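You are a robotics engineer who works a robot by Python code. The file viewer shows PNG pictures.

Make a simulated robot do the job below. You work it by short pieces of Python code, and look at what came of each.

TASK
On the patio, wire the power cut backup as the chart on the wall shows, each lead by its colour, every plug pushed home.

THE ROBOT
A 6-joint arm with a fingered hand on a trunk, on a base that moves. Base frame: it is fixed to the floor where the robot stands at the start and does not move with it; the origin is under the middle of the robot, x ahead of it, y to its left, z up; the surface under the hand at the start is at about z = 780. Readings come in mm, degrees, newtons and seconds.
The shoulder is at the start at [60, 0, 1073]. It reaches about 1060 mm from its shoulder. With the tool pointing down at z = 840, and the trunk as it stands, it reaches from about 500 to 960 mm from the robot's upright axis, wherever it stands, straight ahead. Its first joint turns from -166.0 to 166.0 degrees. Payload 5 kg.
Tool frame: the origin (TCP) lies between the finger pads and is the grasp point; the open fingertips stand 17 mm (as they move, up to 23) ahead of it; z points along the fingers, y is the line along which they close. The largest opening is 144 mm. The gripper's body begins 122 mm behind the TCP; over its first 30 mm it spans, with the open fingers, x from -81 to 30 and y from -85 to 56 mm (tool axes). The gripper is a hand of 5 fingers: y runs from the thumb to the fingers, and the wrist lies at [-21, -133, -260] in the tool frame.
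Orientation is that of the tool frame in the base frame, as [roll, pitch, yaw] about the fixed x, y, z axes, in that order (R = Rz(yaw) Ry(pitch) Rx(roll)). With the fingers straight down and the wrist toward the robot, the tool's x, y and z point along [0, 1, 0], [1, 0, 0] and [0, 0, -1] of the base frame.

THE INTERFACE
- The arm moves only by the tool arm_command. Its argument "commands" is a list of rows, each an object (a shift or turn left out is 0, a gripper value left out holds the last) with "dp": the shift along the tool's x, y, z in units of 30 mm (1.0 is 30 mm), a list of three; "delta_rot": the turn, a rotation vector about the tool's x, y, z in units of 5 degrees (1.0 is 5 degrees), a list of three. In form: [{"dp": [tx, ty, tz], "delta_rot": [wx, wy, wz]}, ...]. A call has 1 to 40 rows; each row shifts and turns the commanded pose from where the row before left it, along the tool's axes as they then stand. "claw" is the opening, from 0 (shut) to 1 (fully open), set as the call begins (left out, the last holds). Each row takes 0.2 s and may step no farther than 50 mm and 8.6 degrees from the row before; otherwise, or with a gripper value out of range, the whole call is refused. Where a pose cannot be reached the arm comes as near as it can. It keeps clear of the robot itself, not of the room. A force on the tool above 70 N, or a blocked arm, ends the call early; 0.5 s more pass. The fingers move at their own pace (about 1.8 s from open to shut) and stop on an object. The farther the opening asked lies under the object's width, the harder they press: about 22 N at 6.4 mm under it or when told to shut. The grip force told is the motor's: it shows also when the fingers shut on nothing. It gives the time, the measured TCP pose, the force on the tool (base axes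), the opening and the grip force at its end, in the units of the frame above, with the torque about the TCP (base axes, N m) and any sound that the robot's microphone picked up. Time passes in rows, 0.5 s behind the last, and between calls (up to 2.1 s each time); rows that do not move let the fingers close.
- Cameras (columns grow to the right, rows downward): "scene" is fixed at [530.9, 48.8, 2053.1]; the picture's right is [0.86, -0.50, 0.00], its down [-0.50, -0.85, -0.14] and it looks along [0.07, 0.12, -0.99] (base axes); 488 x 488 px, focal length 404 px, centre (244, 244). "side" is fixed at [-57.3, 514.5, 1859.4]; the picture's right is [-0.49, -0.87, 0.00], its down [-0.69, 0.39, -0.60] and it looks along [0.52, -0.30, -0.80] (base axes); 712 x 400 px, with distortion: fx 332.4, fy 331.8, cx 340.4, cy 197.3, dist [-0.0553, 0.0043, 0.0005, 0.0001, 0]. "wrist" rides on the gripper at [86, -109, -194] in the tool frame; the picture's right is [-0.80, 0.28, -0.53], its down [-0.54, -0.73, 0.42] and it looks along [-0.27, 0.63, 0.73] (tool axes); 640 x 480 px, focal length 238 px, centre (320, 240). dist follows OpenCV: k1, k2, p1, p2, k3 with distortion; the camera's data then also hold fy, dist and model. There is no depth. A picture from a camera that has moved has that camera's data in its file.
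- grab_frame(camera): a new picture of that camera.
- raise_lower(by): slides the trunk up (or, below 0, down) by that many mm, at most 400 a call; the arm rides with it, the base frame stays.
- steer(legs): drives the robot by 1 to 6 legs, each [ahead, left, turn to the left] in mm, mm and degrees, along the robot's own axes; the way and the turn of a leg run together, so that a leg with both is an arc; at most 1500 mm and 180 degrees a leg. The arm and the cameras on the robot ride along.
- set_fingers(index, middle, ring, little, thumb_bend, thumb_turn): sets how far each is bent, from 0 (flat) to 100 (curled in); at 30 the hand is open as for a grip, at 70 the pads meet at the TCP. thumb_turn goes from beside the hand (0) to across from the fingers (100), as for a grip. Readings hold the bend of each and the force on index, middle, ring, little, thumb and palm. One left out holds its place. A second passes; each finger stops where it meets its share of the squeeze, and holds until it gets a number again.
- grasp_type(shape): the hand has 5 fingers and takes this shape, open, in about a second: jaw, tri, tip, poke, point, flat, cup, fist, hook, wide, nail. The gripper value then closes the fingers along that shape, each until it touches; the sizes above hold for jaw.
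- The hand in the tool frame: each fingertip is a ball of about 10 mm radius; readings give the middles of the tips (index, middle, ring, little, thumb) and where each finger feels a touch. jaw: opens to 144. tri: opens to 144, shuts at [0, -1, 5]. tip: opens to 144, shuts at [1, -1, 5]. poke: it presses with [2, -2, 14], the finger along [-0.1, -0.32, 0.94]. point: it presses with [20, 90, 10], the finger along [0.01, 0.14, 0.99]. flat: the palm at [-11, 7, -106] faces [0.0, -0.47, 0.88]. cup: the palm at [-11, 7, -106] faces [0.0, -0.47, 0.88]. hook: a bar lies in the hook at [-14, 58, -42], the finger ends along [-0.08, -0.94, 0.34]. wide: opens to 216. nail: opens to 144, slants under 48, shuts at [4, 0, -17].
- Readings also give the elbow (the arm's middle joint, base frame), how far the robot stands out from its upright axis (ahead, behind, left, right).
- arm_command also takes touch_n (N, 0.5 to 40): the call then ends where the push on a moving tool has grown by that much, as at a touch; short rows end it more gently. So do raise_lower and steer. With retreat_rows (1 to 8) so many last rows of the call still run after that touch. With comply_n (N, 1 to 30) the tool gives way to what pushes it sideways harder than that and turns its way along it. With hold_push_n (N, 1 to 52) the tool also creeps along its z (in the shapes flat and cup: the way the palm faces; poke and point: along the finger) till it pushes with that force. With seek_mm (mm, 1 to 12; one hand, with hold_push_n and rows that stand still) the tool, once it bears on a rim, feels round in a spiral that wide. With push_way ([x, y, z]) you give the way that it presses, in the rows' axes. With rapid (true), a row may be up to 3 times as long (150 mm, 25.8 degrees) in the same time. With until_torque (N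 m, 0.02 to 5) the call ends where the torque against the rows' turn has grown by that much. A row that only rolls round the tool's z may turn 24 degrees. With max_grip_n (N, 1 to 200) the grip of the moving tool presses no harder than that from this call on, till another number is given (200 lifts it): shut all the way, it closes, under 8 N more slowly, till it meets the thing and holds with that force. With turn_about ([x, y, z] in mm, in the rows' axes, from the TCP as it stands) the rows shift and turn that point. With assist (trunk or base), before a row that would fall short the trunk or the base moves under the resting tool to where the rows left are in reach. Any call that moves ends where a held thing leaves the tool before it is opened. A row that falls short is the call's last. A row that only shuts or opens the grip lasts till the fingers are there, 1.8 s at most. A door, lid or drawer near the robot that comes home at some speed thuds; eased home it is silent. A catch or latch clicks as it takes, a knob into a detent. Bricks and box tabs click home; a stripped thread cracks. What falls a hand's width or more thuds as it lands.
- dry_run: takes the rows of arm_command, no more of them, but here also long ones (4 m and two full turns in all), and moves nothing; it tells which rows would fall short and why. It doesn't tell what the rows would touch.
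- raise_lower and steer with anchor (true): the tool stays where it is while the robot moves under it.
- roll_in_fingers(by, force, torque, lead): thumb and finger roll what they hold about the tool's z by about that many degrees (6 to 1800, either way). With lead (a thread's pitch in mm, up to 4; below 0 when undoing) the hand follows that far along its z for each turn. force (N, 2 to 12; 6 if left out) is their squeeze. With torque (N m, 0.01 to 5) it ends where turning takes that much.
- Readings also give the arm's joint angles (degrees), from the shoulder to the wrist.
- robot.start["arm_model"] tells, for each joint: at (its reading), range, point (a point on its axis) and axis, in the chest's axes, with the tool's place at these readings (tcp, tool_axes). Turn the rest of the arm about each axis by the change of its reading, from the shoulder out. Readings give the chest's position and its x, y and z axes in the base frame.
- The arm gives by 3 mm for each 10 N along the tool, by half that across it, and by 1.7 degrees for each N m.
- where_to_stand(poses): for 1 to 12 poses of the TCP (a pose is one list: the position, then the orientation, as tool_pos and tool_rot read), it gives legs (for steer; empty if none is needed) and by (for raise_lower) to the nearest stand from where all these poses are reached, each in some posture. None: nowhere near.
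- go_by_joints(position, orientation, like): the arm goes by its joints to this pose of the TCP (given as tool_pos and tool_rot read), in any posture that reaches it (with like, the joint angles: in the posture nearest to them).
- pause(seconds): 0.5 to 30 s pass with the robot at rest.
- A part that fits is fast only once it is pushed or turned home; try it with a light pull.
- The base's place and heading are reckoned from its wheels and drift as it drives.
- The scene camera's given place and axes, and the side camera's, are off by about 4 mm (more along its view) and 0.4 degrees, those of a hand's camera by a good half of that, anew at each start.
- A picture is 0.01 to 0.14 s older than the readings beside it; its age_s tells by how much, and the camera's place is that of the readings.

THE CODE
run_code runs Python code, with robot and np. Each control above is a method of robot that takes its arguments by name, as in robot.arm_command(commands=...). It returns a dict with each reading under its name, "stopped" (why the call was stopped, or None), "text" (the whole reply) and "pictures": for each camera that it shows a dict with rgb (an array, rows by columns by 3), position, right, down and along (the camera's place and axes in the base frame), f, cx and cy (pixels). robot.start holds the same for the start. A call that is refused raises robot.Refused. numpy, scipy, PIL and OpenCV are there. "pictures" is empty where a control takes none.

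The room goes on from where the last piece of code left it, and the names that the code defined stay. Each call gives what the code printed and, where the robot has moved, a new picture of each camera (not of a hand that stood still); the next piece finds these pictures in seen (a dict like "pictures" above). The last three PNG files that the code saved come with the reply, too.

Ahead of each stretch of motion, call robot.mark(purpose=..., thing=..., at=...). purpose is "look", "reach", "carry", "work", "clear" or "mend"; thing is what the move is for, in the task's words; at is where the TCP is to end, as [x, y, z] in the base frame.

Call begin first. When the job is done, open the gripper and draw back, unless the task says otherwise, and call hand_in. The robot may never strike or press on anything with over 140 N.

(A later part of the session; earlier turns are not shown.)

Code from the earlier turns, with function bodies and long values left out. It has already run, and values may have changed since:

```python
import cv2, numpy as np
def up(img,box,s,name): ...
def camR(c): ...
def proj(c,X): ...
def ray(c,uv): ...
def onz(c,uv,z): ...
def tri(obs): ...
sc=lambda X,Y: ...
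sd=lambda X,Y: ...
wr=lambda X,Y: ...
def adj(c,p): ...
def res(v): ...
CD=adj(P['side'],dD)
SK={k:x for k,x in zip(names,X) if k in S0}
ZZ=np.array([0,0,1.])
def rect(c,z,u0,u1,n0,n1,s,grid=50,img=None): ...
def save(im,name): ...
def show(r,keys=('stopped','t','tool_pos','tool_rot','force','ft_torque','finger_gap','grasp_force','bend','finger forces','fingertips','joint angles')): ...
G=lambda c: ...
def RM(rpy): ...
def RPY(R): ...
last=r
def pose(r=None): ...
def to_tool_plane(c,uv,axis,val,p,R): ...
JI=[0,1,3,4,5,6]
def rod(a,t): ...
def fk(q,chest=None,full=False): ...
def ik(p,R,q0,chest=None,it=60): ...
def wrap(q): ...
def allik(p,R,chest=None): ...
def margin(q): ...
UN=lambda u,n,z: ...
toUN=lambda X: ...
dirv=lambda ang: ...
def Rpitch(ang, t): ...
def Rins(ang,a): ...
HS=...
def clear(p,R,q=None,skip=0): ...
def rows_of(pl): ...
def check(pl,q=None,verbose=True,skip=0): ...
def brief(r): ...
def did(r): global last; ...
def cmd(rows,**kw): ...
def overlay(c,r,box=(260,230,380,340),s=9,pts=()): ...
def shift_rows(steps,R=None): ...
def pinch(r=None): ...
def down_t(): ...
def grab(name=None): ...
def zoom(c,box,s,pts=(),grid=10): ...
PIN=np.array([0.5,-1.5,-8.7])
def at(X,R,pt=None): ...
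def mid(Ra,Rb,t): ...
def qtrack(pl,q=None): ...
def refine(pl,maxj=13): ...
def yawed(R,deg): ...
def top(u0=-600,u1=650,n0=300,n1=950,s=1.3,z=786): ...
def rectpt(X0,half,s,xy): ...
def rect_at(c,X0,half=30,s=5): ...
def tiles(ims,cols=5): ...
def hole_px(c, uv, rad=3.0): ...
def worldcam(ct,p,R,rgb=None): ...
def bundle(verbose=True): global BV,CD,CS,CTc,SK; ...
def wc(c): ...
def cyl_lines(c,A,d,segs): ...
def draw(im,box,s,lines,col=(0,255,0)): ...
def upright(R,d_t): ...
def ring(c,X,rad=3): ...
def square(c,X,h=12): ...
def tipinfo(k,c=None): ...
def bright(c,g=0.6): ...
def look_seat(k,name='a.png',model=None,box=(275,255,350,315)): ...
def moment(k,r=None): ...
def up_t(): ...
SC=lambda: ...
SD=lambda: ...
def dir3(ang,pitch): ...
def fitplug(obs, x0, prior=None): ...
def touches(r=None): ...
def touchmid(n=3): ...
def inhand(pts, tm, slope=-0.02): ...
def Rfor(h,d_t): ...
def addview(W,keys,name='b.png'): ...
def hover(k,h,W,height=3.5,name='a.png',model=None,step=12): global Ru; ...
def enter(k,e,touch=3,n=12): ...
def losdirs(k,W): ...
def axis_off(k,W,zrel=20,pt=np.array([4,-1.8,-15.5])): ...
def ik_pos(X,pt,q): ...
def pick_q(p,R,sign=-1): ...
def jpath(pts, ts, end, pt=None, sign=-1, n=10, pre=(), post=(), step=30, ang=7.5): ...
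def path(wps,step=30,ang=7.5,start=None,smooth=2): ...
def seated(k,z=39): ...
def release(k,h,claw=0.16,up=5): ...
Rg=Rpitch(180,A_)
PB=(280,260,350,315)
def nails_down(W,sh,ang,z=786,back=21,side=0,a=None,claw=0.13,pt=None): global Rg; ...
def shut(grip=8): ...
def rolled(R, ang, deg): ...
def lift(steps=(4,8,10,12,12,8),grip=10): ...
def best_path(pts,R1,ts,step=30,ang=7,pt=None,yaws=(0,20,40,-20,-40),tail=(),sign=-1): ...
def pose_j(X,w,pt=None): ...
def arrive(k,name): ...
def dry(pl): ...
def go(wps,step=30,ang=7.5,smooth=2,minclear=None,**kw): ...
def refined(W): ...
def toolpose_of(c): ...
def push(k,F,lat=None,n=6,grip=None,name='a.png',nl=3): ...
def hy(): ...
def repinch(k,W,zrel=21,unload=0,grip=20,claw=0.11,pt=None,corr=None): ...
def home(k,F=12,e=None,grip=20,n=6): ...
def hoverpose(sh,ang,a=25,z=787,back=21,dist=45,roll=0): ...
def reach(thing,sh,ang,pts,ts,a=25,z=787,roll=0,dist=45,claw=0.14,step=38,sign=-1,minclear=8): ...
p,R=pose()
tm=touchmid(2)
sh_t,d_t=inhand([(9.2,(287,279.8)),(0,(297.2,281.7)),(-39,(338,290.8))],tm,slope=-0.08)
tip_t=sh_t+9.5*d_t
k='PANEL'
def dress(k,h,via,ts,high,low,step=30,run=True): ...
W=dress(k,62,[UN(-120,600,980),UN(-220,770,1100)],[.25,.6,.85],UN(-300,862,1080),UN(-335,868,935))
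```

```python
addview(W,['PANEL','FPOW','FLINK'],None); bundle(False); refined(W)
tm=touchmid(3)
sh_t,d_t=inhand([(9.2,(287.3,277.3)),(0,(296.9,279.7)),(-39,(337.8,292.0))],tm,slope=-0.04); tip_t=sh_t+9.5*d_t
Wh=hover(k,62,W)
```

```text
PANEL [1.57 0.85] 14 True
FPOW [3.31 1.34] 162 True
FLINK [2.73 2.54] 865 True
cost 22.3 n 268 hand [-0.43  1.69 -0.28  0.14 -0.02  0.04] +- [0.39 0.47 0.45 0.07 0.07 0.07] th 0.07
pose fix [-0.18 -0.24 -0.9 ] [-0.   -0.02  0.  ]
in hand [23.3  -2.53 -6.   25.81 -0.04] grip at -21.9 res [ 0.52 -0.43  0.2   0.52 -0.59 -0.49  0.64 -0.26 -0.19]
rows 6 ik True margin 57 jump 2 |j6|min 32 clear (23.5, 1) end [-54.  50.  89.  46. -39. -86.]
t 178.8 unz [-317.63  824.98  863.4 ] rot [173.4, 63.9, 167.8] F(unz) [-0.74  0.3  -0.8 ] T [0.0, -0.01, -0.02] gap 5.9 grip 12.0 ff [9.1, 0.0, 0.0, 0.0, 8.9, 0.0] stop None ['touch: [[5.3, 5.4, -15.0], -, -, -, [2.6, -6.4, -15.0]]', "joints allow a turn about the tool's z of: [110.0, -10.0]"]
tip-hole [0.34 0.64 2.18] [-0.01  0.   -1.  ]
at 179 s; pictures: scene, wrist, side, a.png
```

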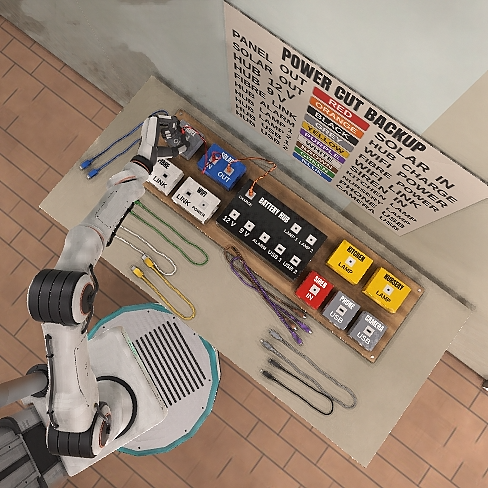

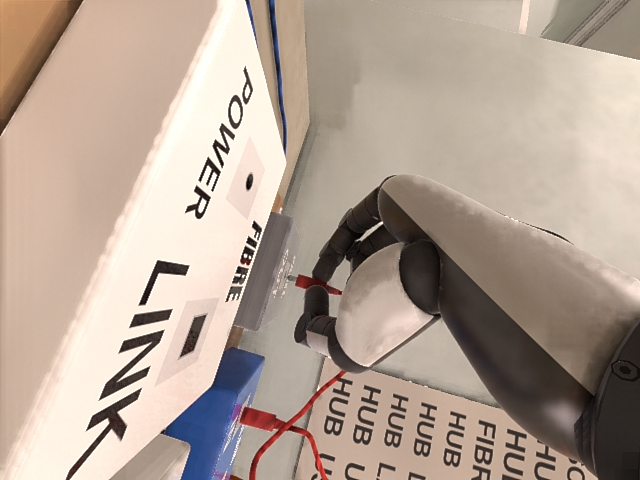

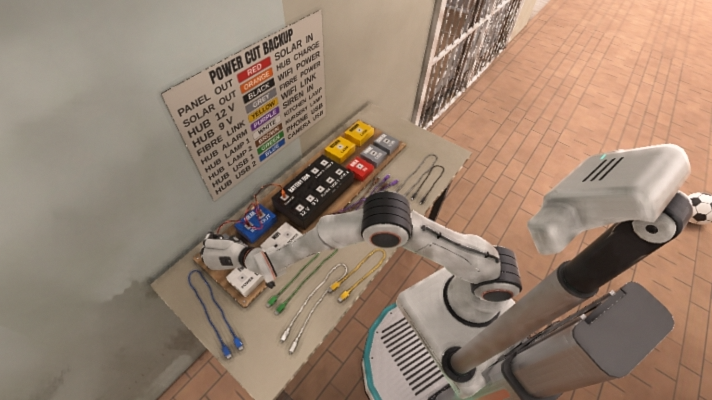

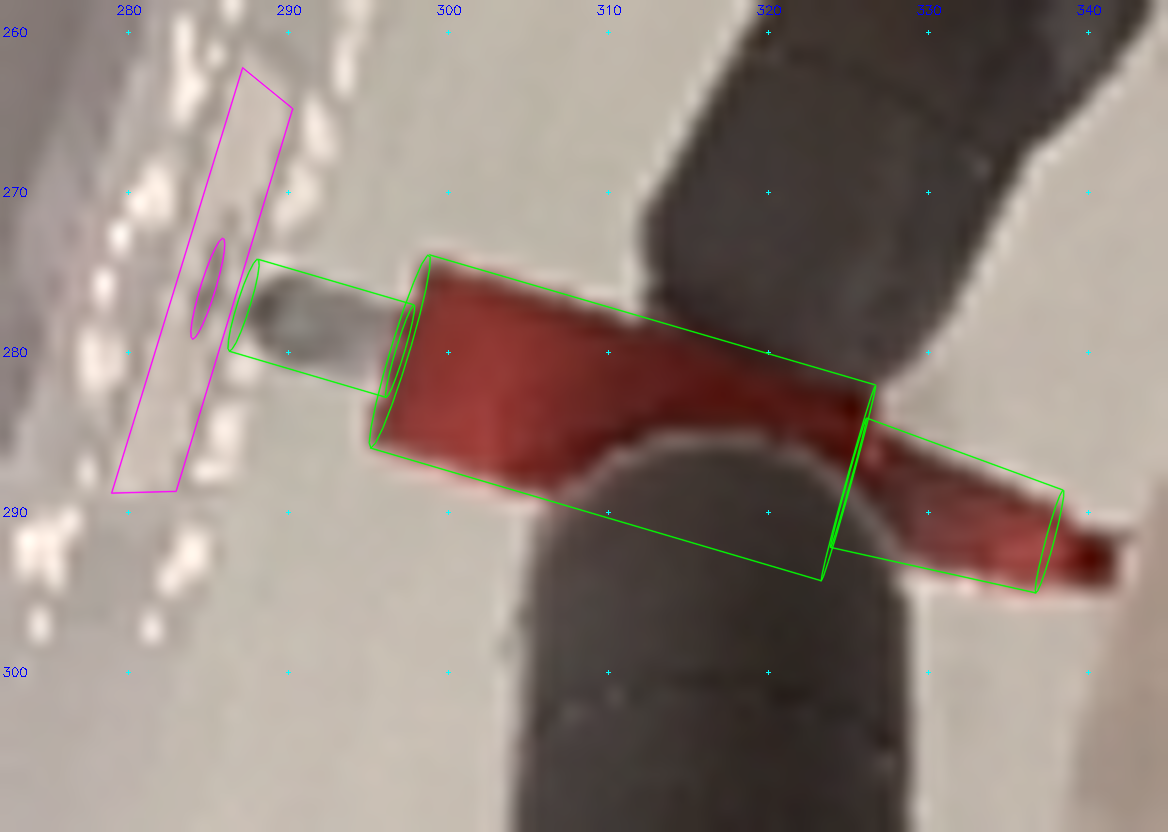

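```python
import inspect
los,lf=losdirs(k,Wh); hd,y=hy(); W,t=enter(k,0.2*lf); W=look_seat(k); print(last['force'])
```

```text
t 181.2 unz [-316.9   822.22  857.9 ] rot [173.4, 63.9, 167.8] F(unz) [-0.89  0.46  0.2 ] T [0.02, 0.05, 0.02] gap 6.0 grip 12.1 ff [9.3, 0.0, 0.0, 0.0, 8.9, 0.1] stop stopped in row 8: the force on the tool changed by as much as was asked; the commanded pose now lies on the row's line, as far along as the tool got ['touch: [[5.1, 4.3, -14.4], -, -, -, [2.7, -7.0, -14.7]]', "joints allow a turn about the tool's z of: [110.0, -20.0]", "stopped in row 8: the force on the tool changed by as much as was asked; the commanded pose now lies on the row's line, as far along as the tool got"]
tip [ 0.92 -1.17 -3.53]
[0.1, 1.0, 0.2]
at 181 s; pictures: scene, wrist, side, a.png
```

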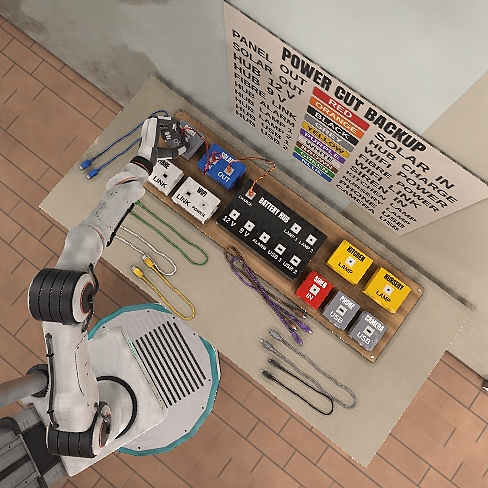

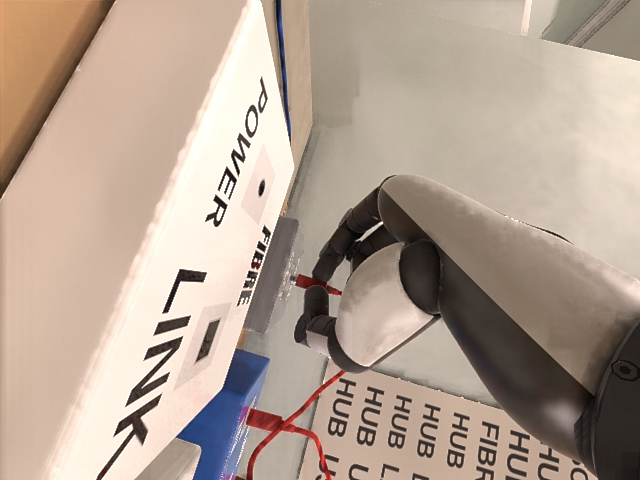

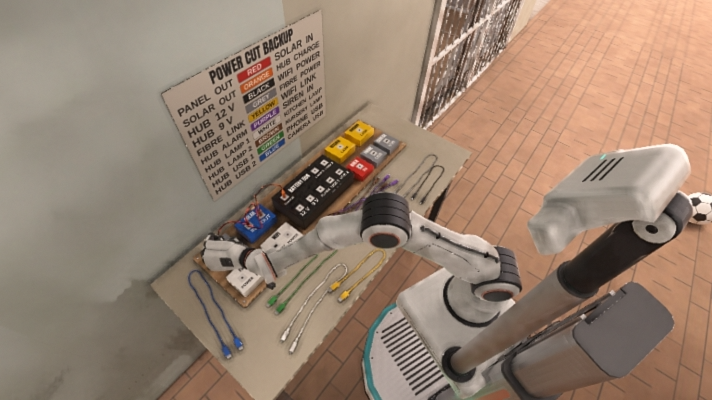

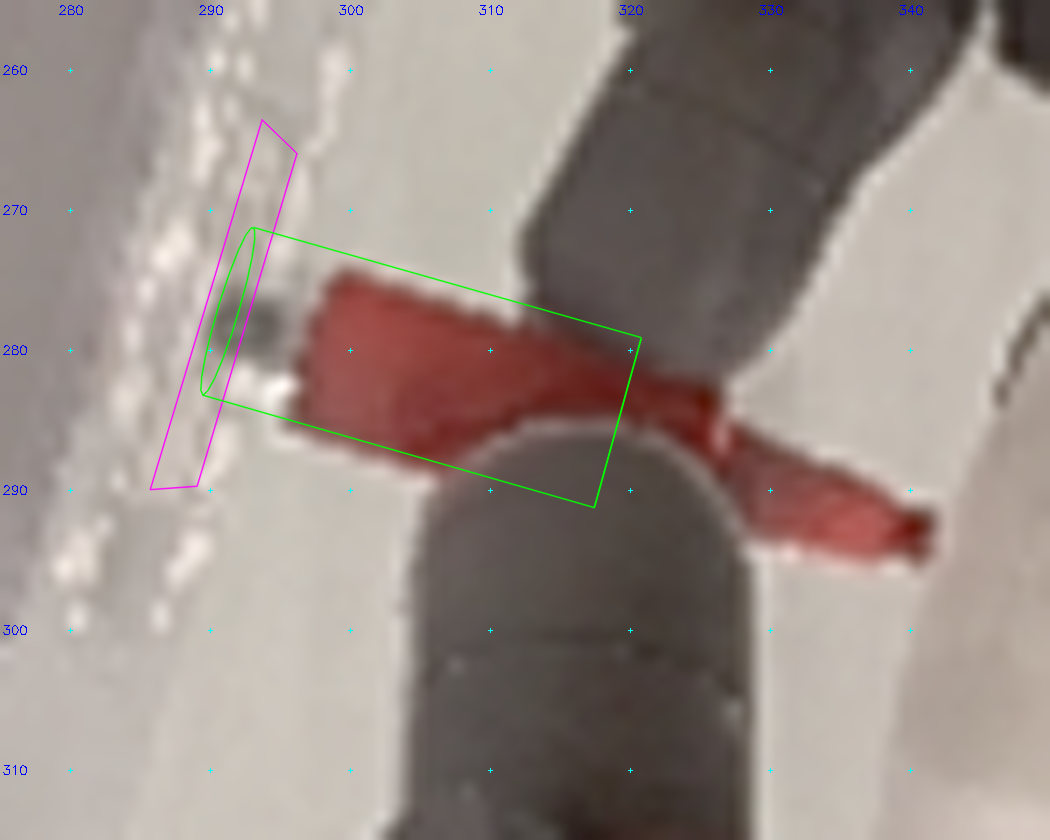

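```python
W=push(k,7,-0.6*y,n=4); W=push(k,20,-1.8*y-0.7*hd,n=7,grip=30,nl=4)
```

```text
t 182.3 unz [-316.68  822.77  855.4 ] rot [172.9, 63.8, 167.4] F(unz) [-1.24 -0.15  4.5 ] T [0.03, 0.09, 0.01] gap 6.3 grip 12.6 ff [10.3, 0.0, 0.0, 0.0, 9.1, 0.0] stop None ['touch: [[4.6, 5.0, -15.0], -, -, -, [3.2, -7.3, -16.3]]', "joints allow a turn about the tool's z of: [110.0, -20.0]"]
tip [ 0.53 -1.15 -5.25] F along h,y [-0.72  1.03] mean [-0.72  1.03] 
t 184.3 unz [-318.38  821.73  847.5 ] rot [171.8, 64.1, 166.3] F(unz) [-2.66  0.09 17.  ] T [0.18, 0.22, -0.07] gap 5.3 grip 22.6 ff [21.9, 0.0, 0.1, 0.0, 19.0, 0.1] stop None ['mean force: [-0.33, 2.89, 16.97]', 'touch: [[10.2, 5.8, -10.8], -, -, -, [3.5, -5.3, -13.4]]', "joints allow a turn about the tool's z of: [110.0, -20.0]", 'heard: snap']
tip [ -1.9   -0.88 -13.88] F along h,y [-1.17  2.39] mean [-0.65  2.84] SNAP
at 184 s; pictures: scene, wrist, side, a.png
```

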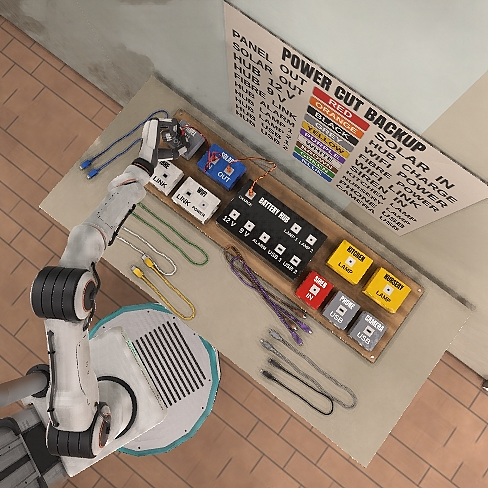

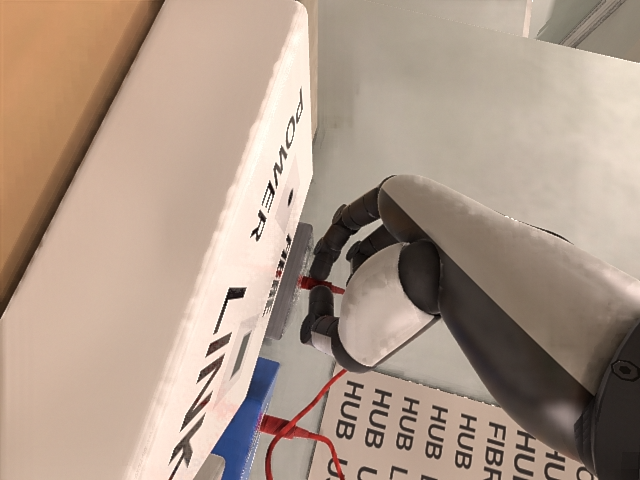

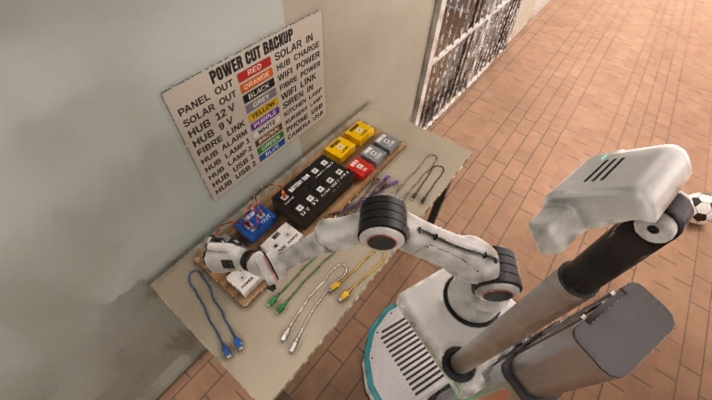

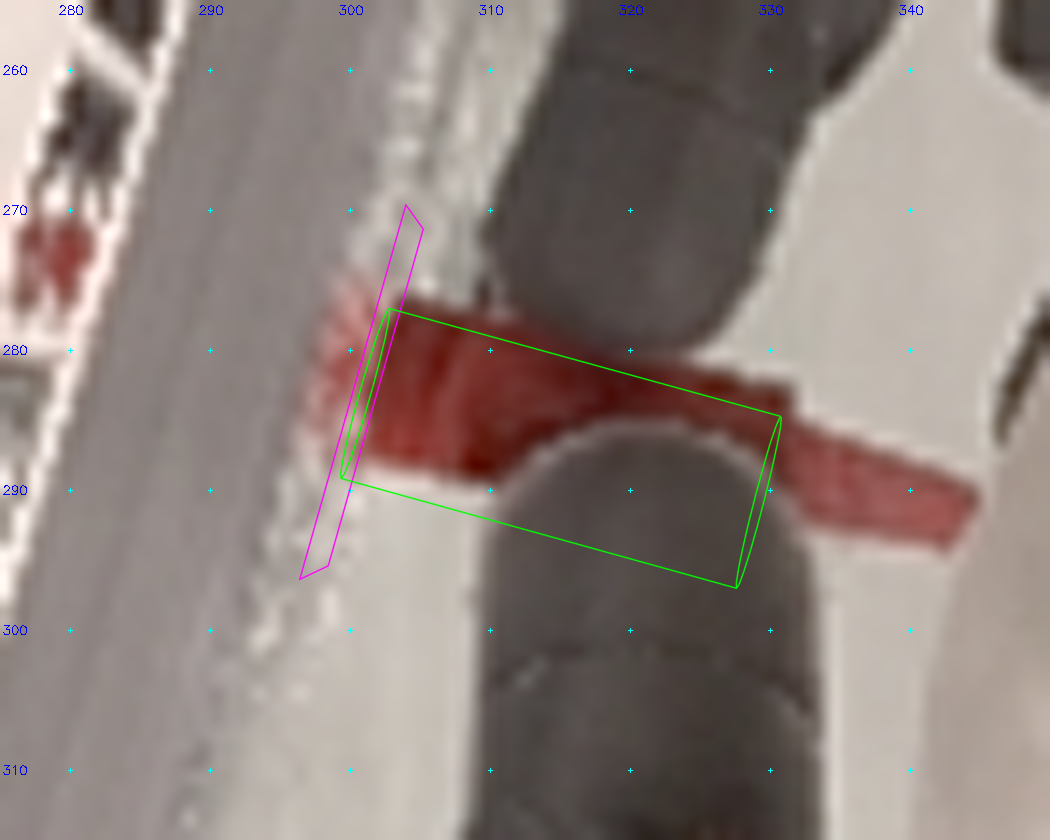

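```python
W=release('PANEL',62); save(top(-600,650,300,950,1.3),'b.png'); save(top(-50,450,420,720,3),'c.png')
```

```text
t 186.8 unz [-332.73  788.59  857.4 ] rot [173.0, 63.9, 167.5] F(unz) [1.08 0.54 0.3 ] T [-0.02, -0.01, -0.03] gap 23.4 grip 0.1 ff [0.0, 0.0, 0.0, 0.1, 0.0, 0.1] stop None ["joints allow a turn about the tool's z of: [120.0, -20.0]"]
at 187 s; pictures: scene, wrist, side, a.png, b.png, c.png
```

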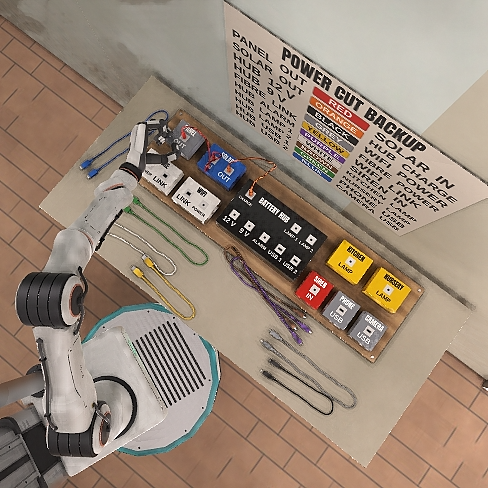

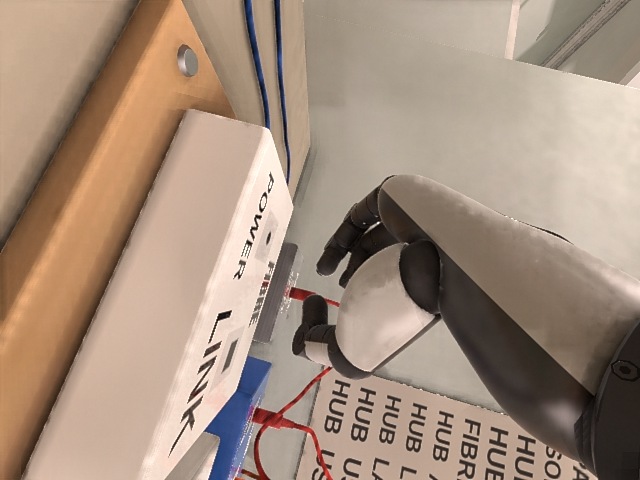

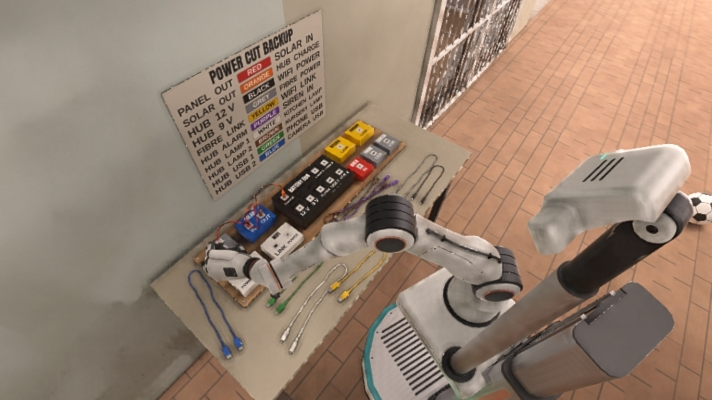

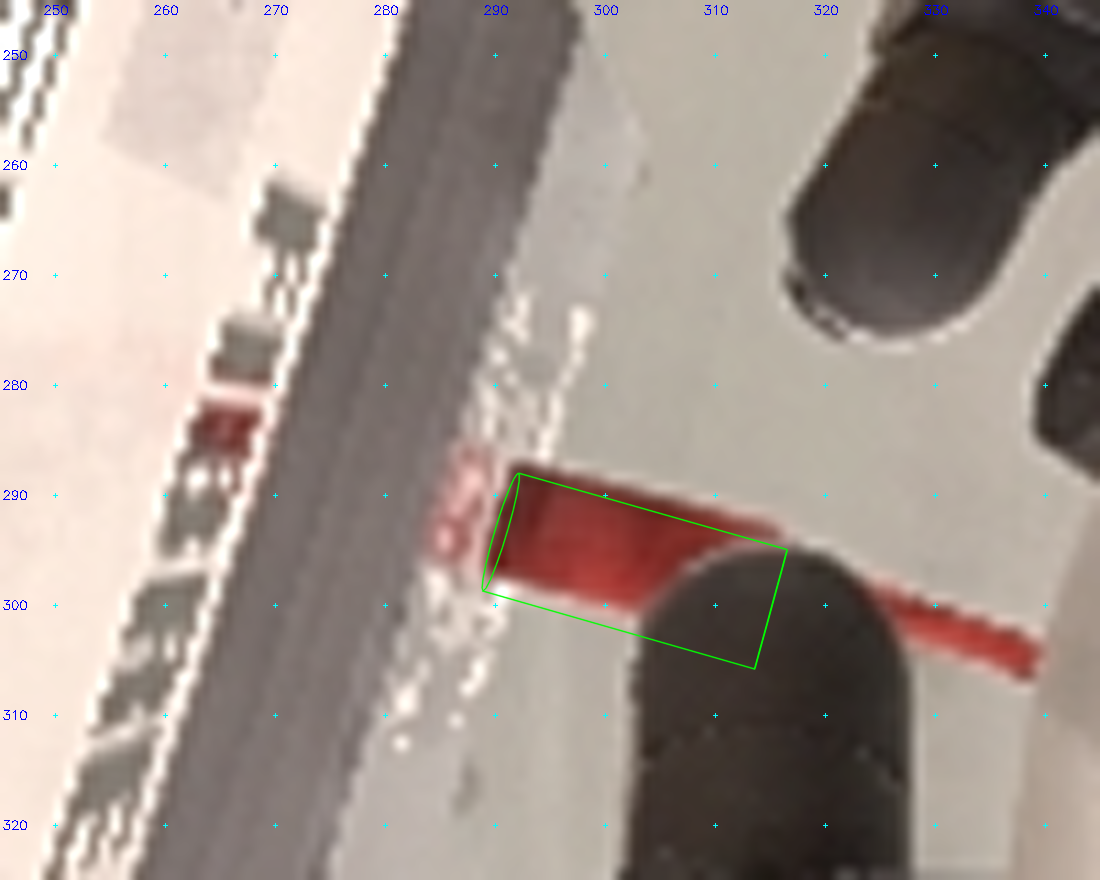

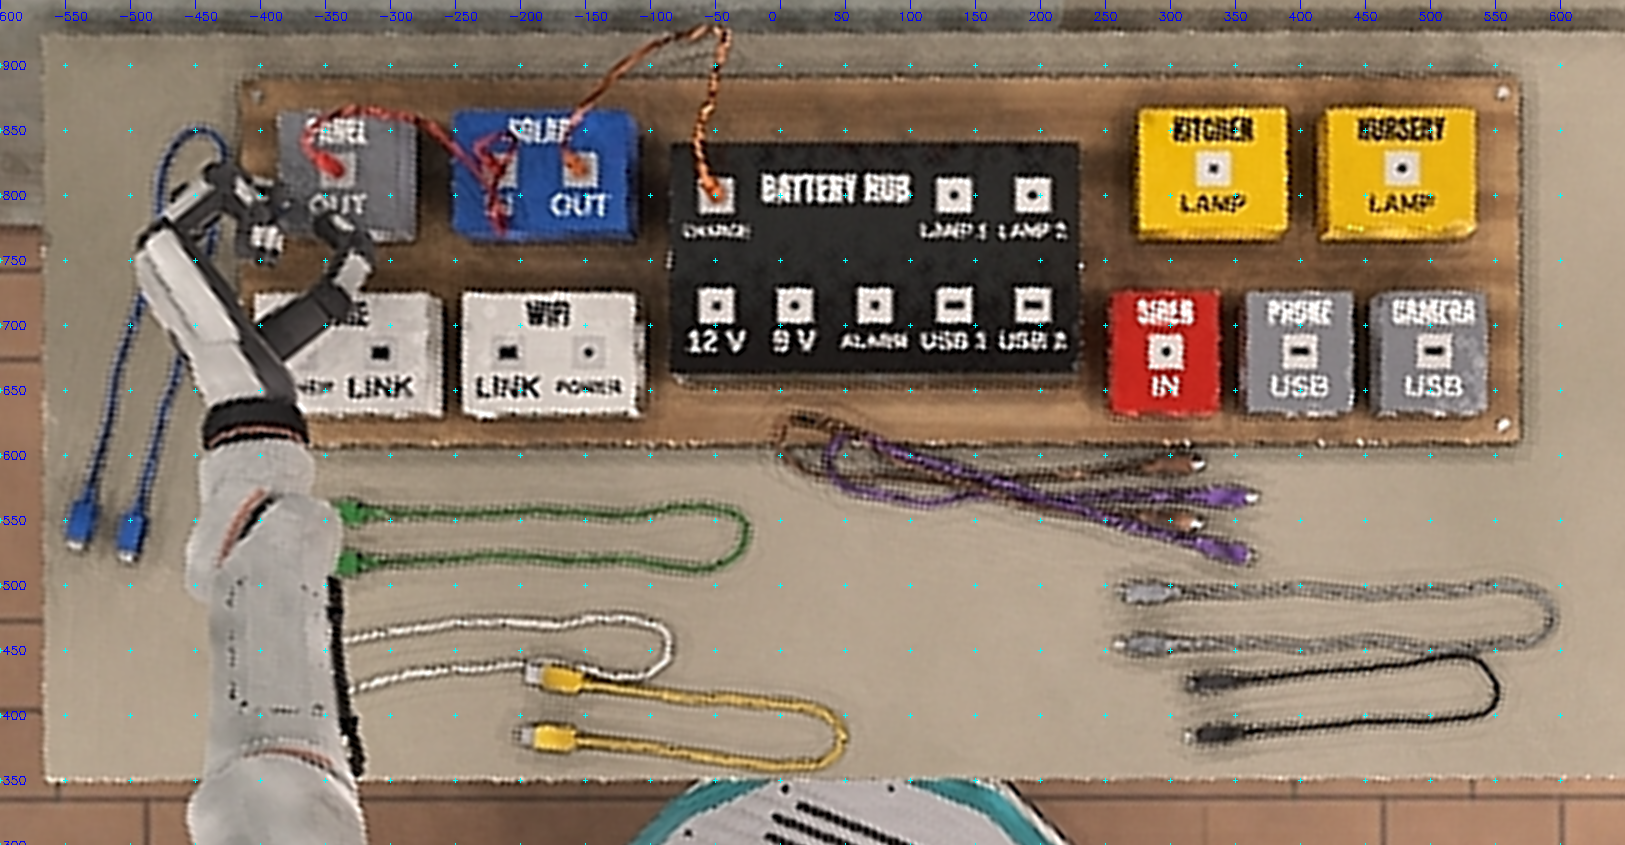

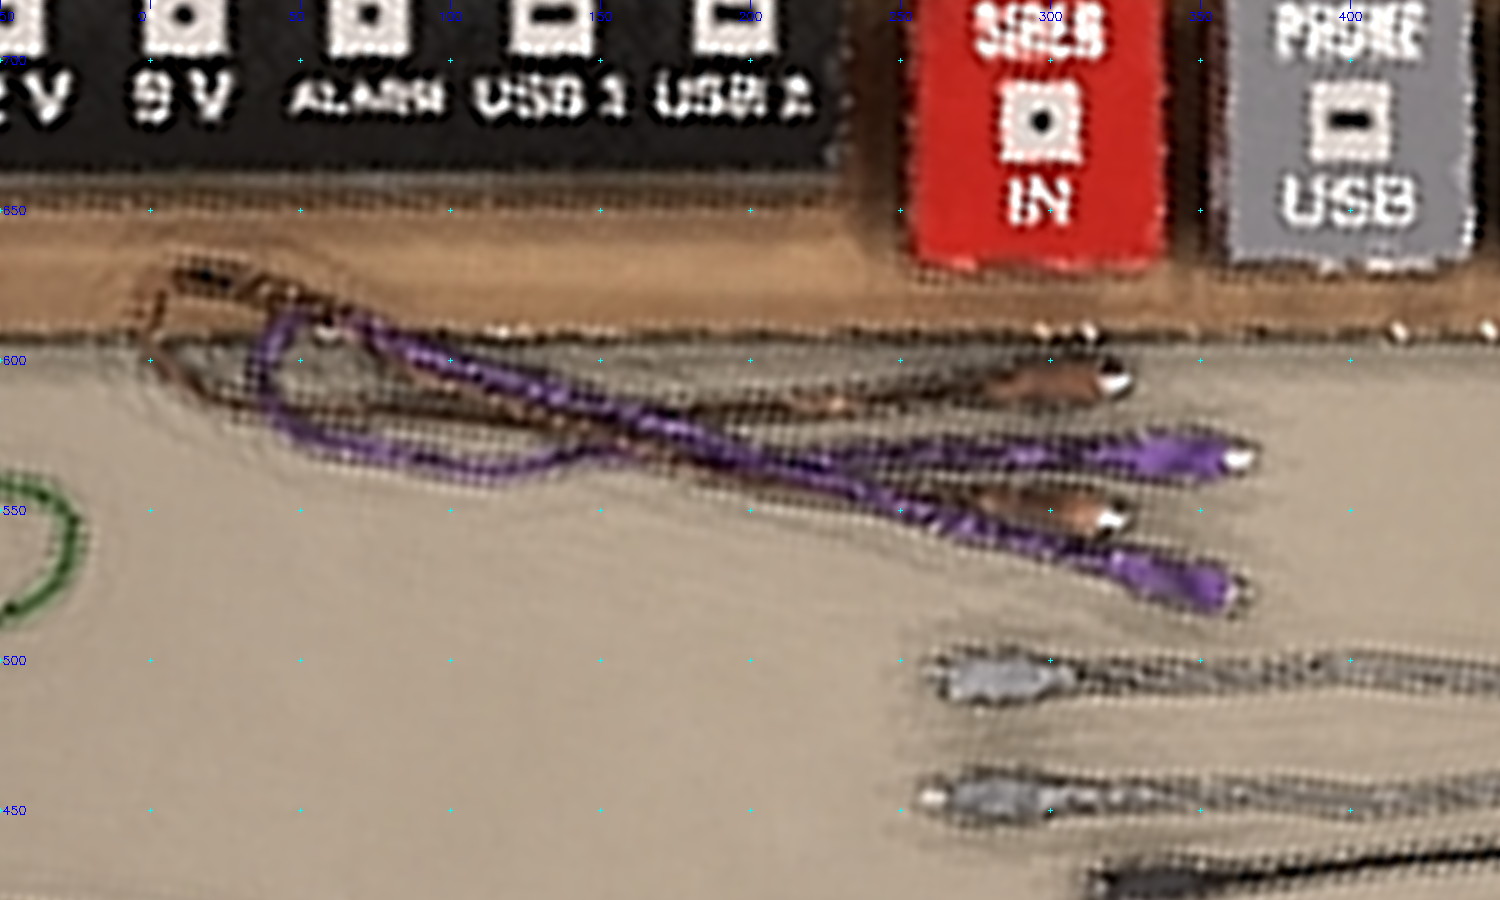

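```python
sdimg=G('side')['rgb']
save(rect(CD,786,-450,-100,350,600,4,img=sdimg),'a.png')
print(len(HS)); print(HS.round())
dt=np.array([np.cos(np.radians(25)),-0.025,np.sin(np.radians(25))]); tt=np.array([4,-1.8,-15.5])+30*dt
def plugclear(k,h,others,dt=dt,tt=tt,z=39,depth=9.5):
    R=Rfor(h,dt); p,R=at(SK[k]-depth*ZZ,R,tt); C=p+HS[:,:3]@R.T; out=[]
    for o in others:
        d=C-SK[o]; dz=np.maximum(d[:,2]-z,0); v=np.sqrt((np.maximum(np.linalg.norm(d[:,:2],axis=1)-6,0))**2+dz**2)-HS[:,3]
        out.append((o,round(v.min()),int(v.argmin())))
    q=pick_q(p,R); return out,None if q is None else (q[JI].round().tolist(),round(margin(q))),clear(p,R,q)
for k_,hs,oth in [('LAMP1',(50,70,90),['CHARGE']),('KITCHEN',(50,70,80),['LAMP1']),('ALARM',(50,70,90),['LAMP1']),('LAMP2',(80,90,100,110),['LAMP1','ALARM']),('NURSERY',(40,50,60,70),['KITCHEN','ALARM']),('USB1',(90,),['ALARM','USB2']),('USB2',(90,),['ALARM','USB1','SIREN']),('PHONE',(90,),['SIREN','CAMERA']),('CAMERA',(90,),['PHONE']),('SIREN',(50,70,90),['USB2','PHONE'])]:
    for h in hs: print(k_,h,plugclear(k_,h,oth))
```

```text
21
[[   4.   14.  -17.   10.]
 [   3.  -15.  -18.   11.]
 [   8.   40.  -35.   12.]
 [  14.   45.  -70.   14.]
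 [  15.   30. -100.   20.]
 [   4.  -45.  -30.   13.]
 [   5.  -50.  -80.   24.]
 [   5.  -35. -120.   28.]
 [ -14.   15.  -28.   11.]
 [ -14.   50.  -32.   11.]
 [ -38.   12.  -36.   11.]
 [ -38.   48.  -34.   11.]
 [ -62.   45.  -56.   10.]
 [ -62.    5.  -56.   10.]
 [ -62.   30.  -95.   20.]
 [ -55.  -10. -130.   27.]
 [ -21.  -55. -160.   42.]
 [ -21.  -91. -204.   45.]
 [ -21. -133. -260.   60.]
 [  88. -112. -200.   24.]
 [  50. -100. -200.   15.]]
LAMP1 50 ([('CHARGE', 80, 4)], ([-12.0, 37.0, 112.0, -1.0, -48.0, -53.0], 35), (10.1, 1))
LAMP1 70 ([('CHARGE', 96, 3)], ([-3.0, 39.0, 107.0, -39.0, -56.0, -31.0], 40), (10.1, 1))
LAMP1 90 ([('CHARGE', 105, 9)], ([4.0, 46.0, 94.0, -64.0, -71.0, -12.0], 53), (10.1, 1))
KITCHEN 50 ([('LAMP1', 91, 4)], ([7.0, 49.0, 93.0, -32.0, -47.0, -34.0], 54), (9.0, 1))
KITCHEN 70 ([('LAMP1', 110, 3)], ([13.0, 55.0, 82.0, -61.0, -62.0, -11.0], 63), (9.0, 1))
KITCHEN 80 ([('LAMP1', 118, 3)], ([16.0, 60.0, 72.0, -70.0, -72.0, -1.0], 58), (9.0, 1))
ALARM 50 ([('LAMP1', 84, 0)], ([-19.0, 29.0, 128.0, 11.0, -57.0, -56.0], 19), (10.1, 1))
ALARM 70 ([('LAMP1', 81, 1)], ([-7.0, 31.0, 125.0, -27.0, -61.0, -39.0], 22), (10.1, 1))
ALARM 90 ([('LAMP1', 75, 5)], ([2.0, 36.0, 114.0, -56.0, -71.0, -23.0], 33), (10.1, 1))
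LAMP2 80 ([('LAMP1', -5, 9), ('ALARM', 45, 4)], ([6.0, 45.0, 97.0, -59.0, -65.0, -16.0], 50), (10.1, 1))
LAMP2 90 ([('LAMP1', -4, 9), ('ALARM', 53, 3)], ([9.0, 49.0, 88.0, -68.0, -75.0, -7.0], 59), (10.1, 1))
LAMP2 100 ([('LAMP1', 2, 9), ('ALARM', 61, 3)], ([10.0, 55.0, 78.0, -74.0, -85.0, 2.0], 63), (10.1, 1))
LAMP2 110 ([('LAMP1', 11, 9), ('ALARM', 71, 3)], ([11.0, 61.0, 65.0, -77.0, -97.0, 11.0], 57), (10.1, 1))
NURSERY 40 ([('KITCHEN', 39, 4), ('ALARM', 285, 18)], ([14.0, 56.0, 79.0, -37.0, -39.0, -30.0], 62), (9.0, 1))
NURSERY 50 ([('KITCHEN', 51, 3), ('ALARM', 294, 4)], ([18.0, 59.0, 74.0, -54.0, -47.0, -15.0], 59), (9.0, 1))
NURSERY 60 ([('KITCHEN', 57, 3), ('ALARM', 301, 4)], ([20.0, 63.0, 65.0, -66.0, -57.0, -3.0], 55), (9.0, 1))
NURSERY 70 ([('KITCHEN', 66, 3), ('ALARM', 310, 4)], ([23.0, 70.0, 53.0, -75.0, -69.0, 9.0], 48), (9.0, 1))
USB1 90 ([('ALARM', -4, 9), ('USB2', 0, 5)], ([8.0, 39.0, 109.0, -62.0, -75.0, -18.0], 38), (10.1, 1))
USB2 90 ([('ALARM', 48, 9), ('USB1', -4, 9), ('SIREN', 40, 6)], ([13.0, 42.0, 103.0, -67.0, -78.0, -14.0], 44), (10.1, 1))
PHONE 90 ([('SIREN', 33, 9), ('CAMERA', 39, 5)], ([29.0, 59.0, 74.0, -77.0, -93.0, 3.0], 59), (9.3, 1))
CAMERA 90 ([('PHONE', 32, 9)], ([34.0, 74.0, 45.0, -77.0, -104.0, 20.0], 43), (10.0, 1))
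SIREN 50 ([('USB2', 31, 3), ('PHONE', 66, 5)], ([11.0, 37.0, 120.0, -23.0, -62.0, -41.0], 27), (-9.1, 3))
SIREN 70 ([('USB2', 36, 9), ('PHONE', 51, 5)], ([19.0, 42.0, 110.0, -54.0, -70.0, -25.0], 37), (-0.3, 3))
SIREN 90 ([('USB2', 42, 11), ('PHONE', 40, 5)], ([23.0, 50.0, 93.0, -73.0, -86.0, -9.0], 54), (7.6, 9))
at 187 s; pictures: a.png
```

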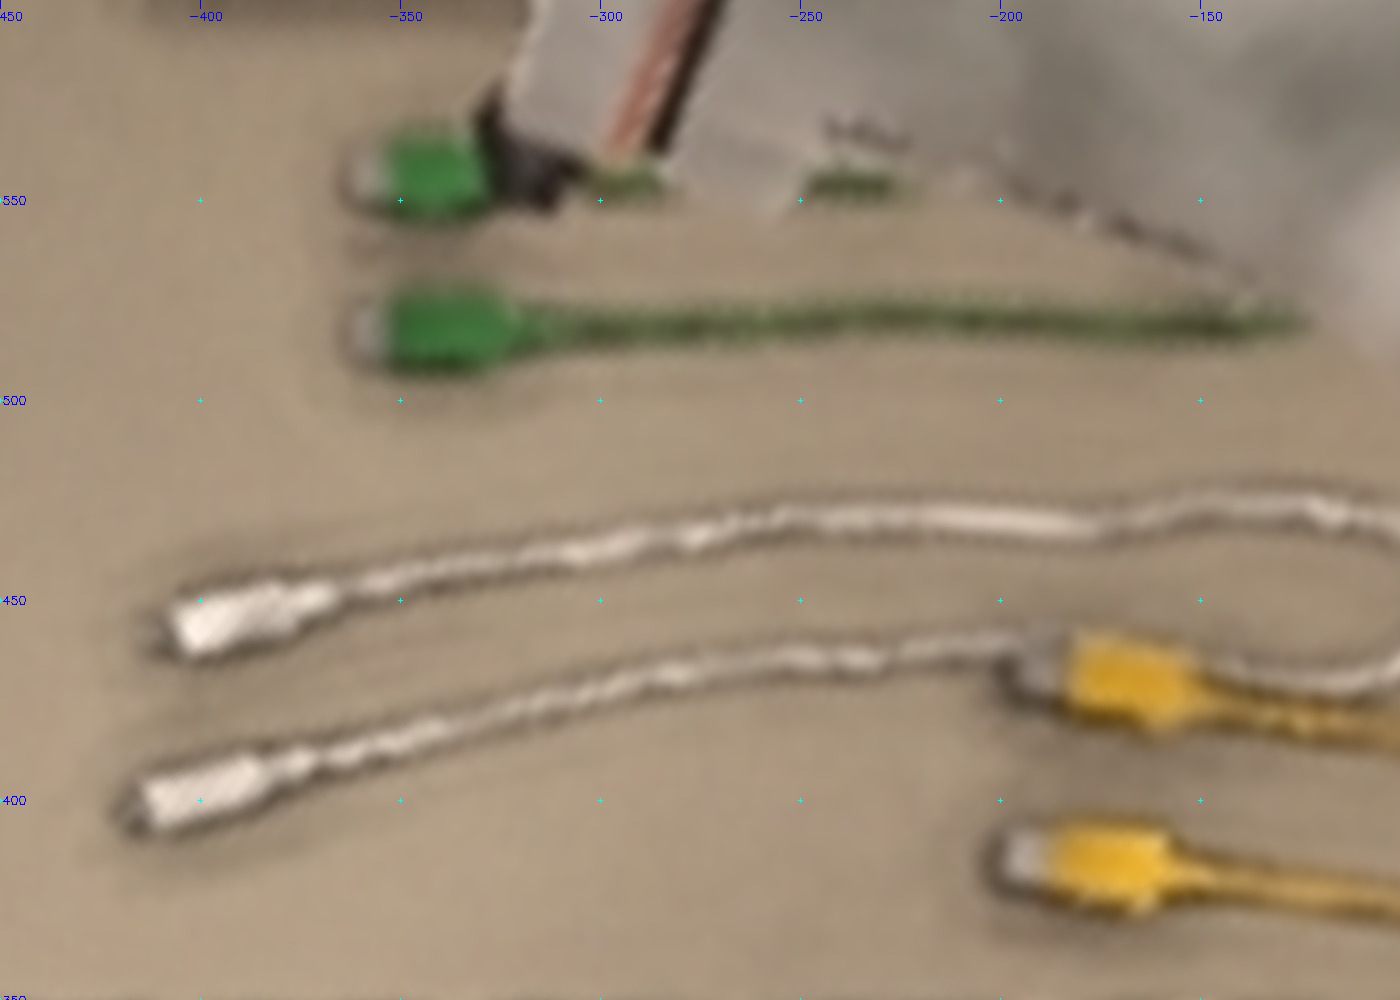

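```python
LEAD='white'; sh=(-407,442); ang=192
W=reach('white lead plug',sh,ang,[UN(-360,735,915),UN(-375,560,905)],[0.15,0.65])
```

```text
rows 15 ik True margin 12 jump 10 |j6|min 19 clear (16.8, 1) end [-65.  18. 135.  10. -19.  39.]
t 190.7 unz [-389.17  429.34  824.6 ] rot [-179.6, -24.7, 123.3] F(unz) [-0.5  -0.45  0.5 ] T [0.02, 0.02, 0.01] gap 19.1 grip 0.0 ff [0.0, 0.0, 0.0, 0.0, 0.0, 0.0] stop None ["joints allow a turn about the tool's z of: [0.0, -250.0]"]
at 191 s; pictures: scene, wrist, side, a.png
```

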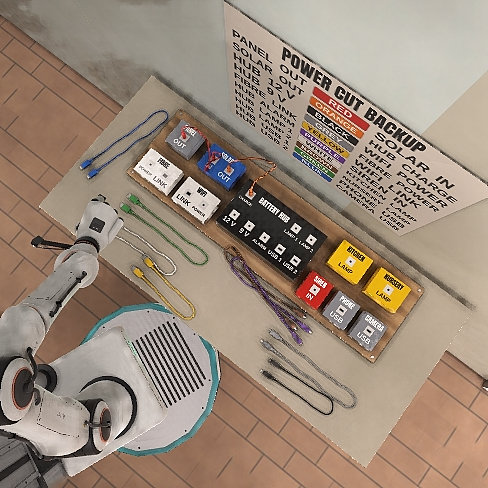

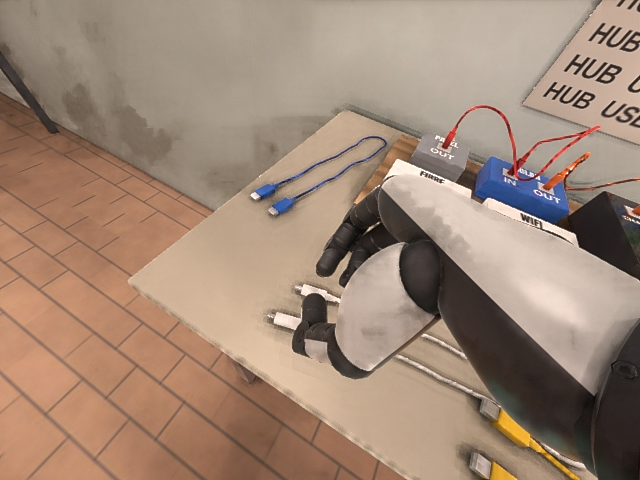

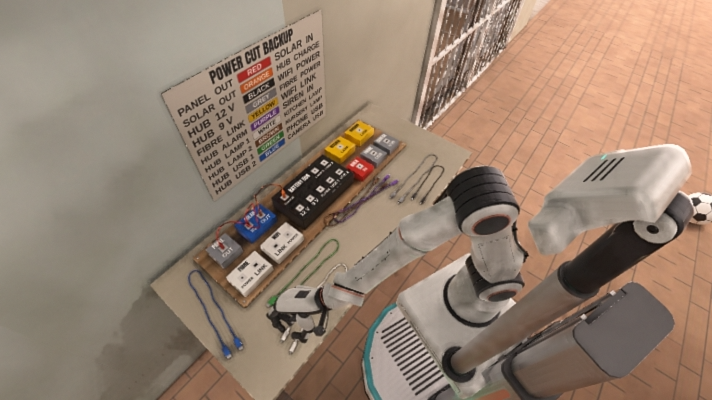

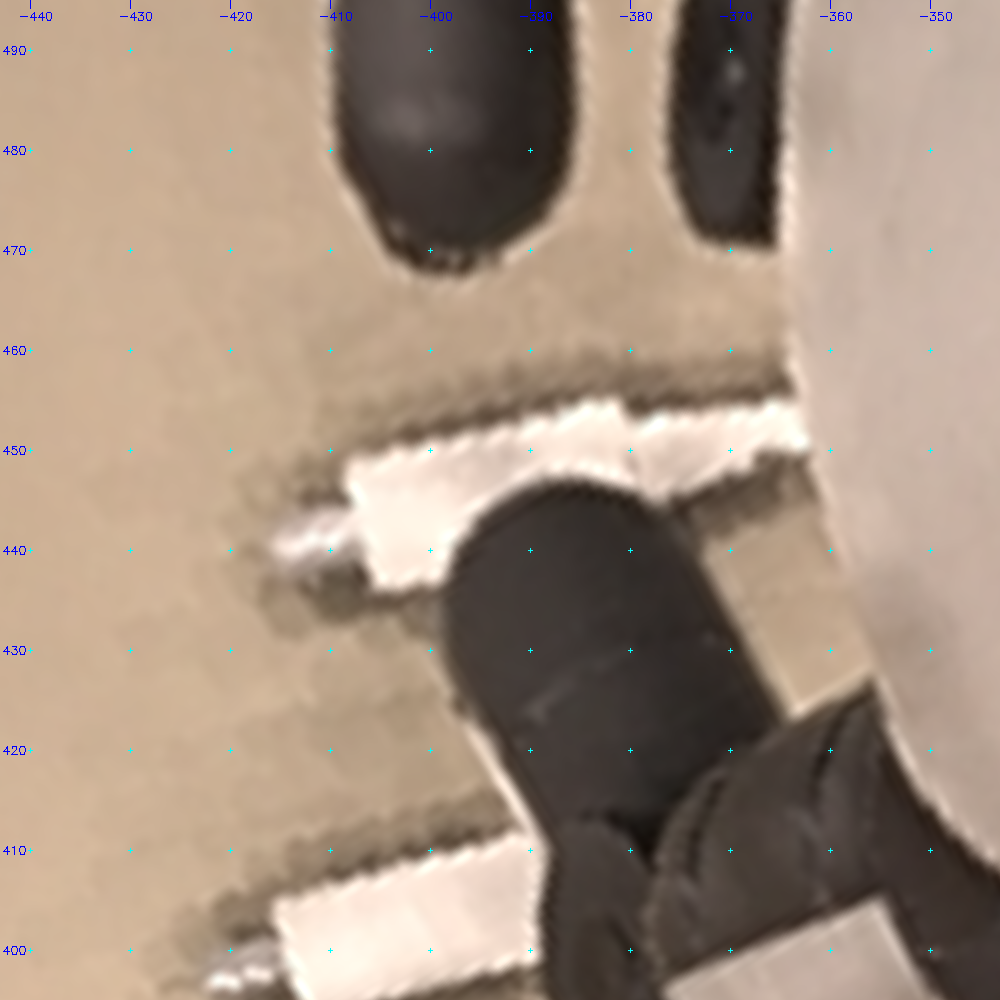

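```python
def nails(W,sh,ang,back=21,side=0,a=25,claw=0.14,roll=0,z=789,touch=2,name='a.png'):
    global Rg
    Rg=Rpitch(ang,a); Rg=rolled(Rg,ang,roll) if roll else Rg
    X=UN(sh[0],sh[1],z)-back*dirv(ang)+side*Rg[:,1]
    pl=path([at(X,Rg,np.array([0.5,-0.8,-8.7]))],step=12,ang=5,start=toolpose_of(W)); ok,q,cl,j=check(pl); assert ok
    cmd(rows_of(pl),claw=claw)
    cmd(shift_rows([-1.0*ZZ]*7),touch_n=touch); p,R=pose(); print('pin',toUN(p+R@PIN))
    W=grab(); save(zoom(bright(W,.85),PB,14),name); return W
sh=(-406.3,442.9); ang=193.3
W=nails(W,sh,ang)
```

```text
rows 6 ik True margin 13 jump 2 |j6|min 18 clear (4.7, 11) end [-63.  27. 131.   3. -25.  46.]
t 192.2 unz [-386.8   447.23  779.6 ] rot [179.8, -24.9, 124.6] F(unz) [ 0.95  0.48 -0.4 ] T [-0.06, 0.01, 0.0] gap 19.1 grip 0.1 ff [0.0, 0.1, 0.0, 0.0, 0.1, 0.0] stop None ["joints allow a turn about the tool's z of: [10.0, -250.0]"]
t 194.3 unz [-385.87  447.93  775.8 ] rot [179.8, -24.9, 124.6] F(unz) [0.04 0.09 1.4 ] T [-0.01, 0.01, 0.0] gap 20.5 grip 0.0 ff [0.0, 0.0, 0.0, 0.0, 1.3, 0.0] stop None ['touch: [-, -, -, -, [0.6, -31.2, -9.7]]', "joints allow a turn about the tool's z of: [10.0, -250.0]"]
pin [-382.4   447.16  783.9 ]
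at 194 s; pictures: scene, wrist, side, a.png
```

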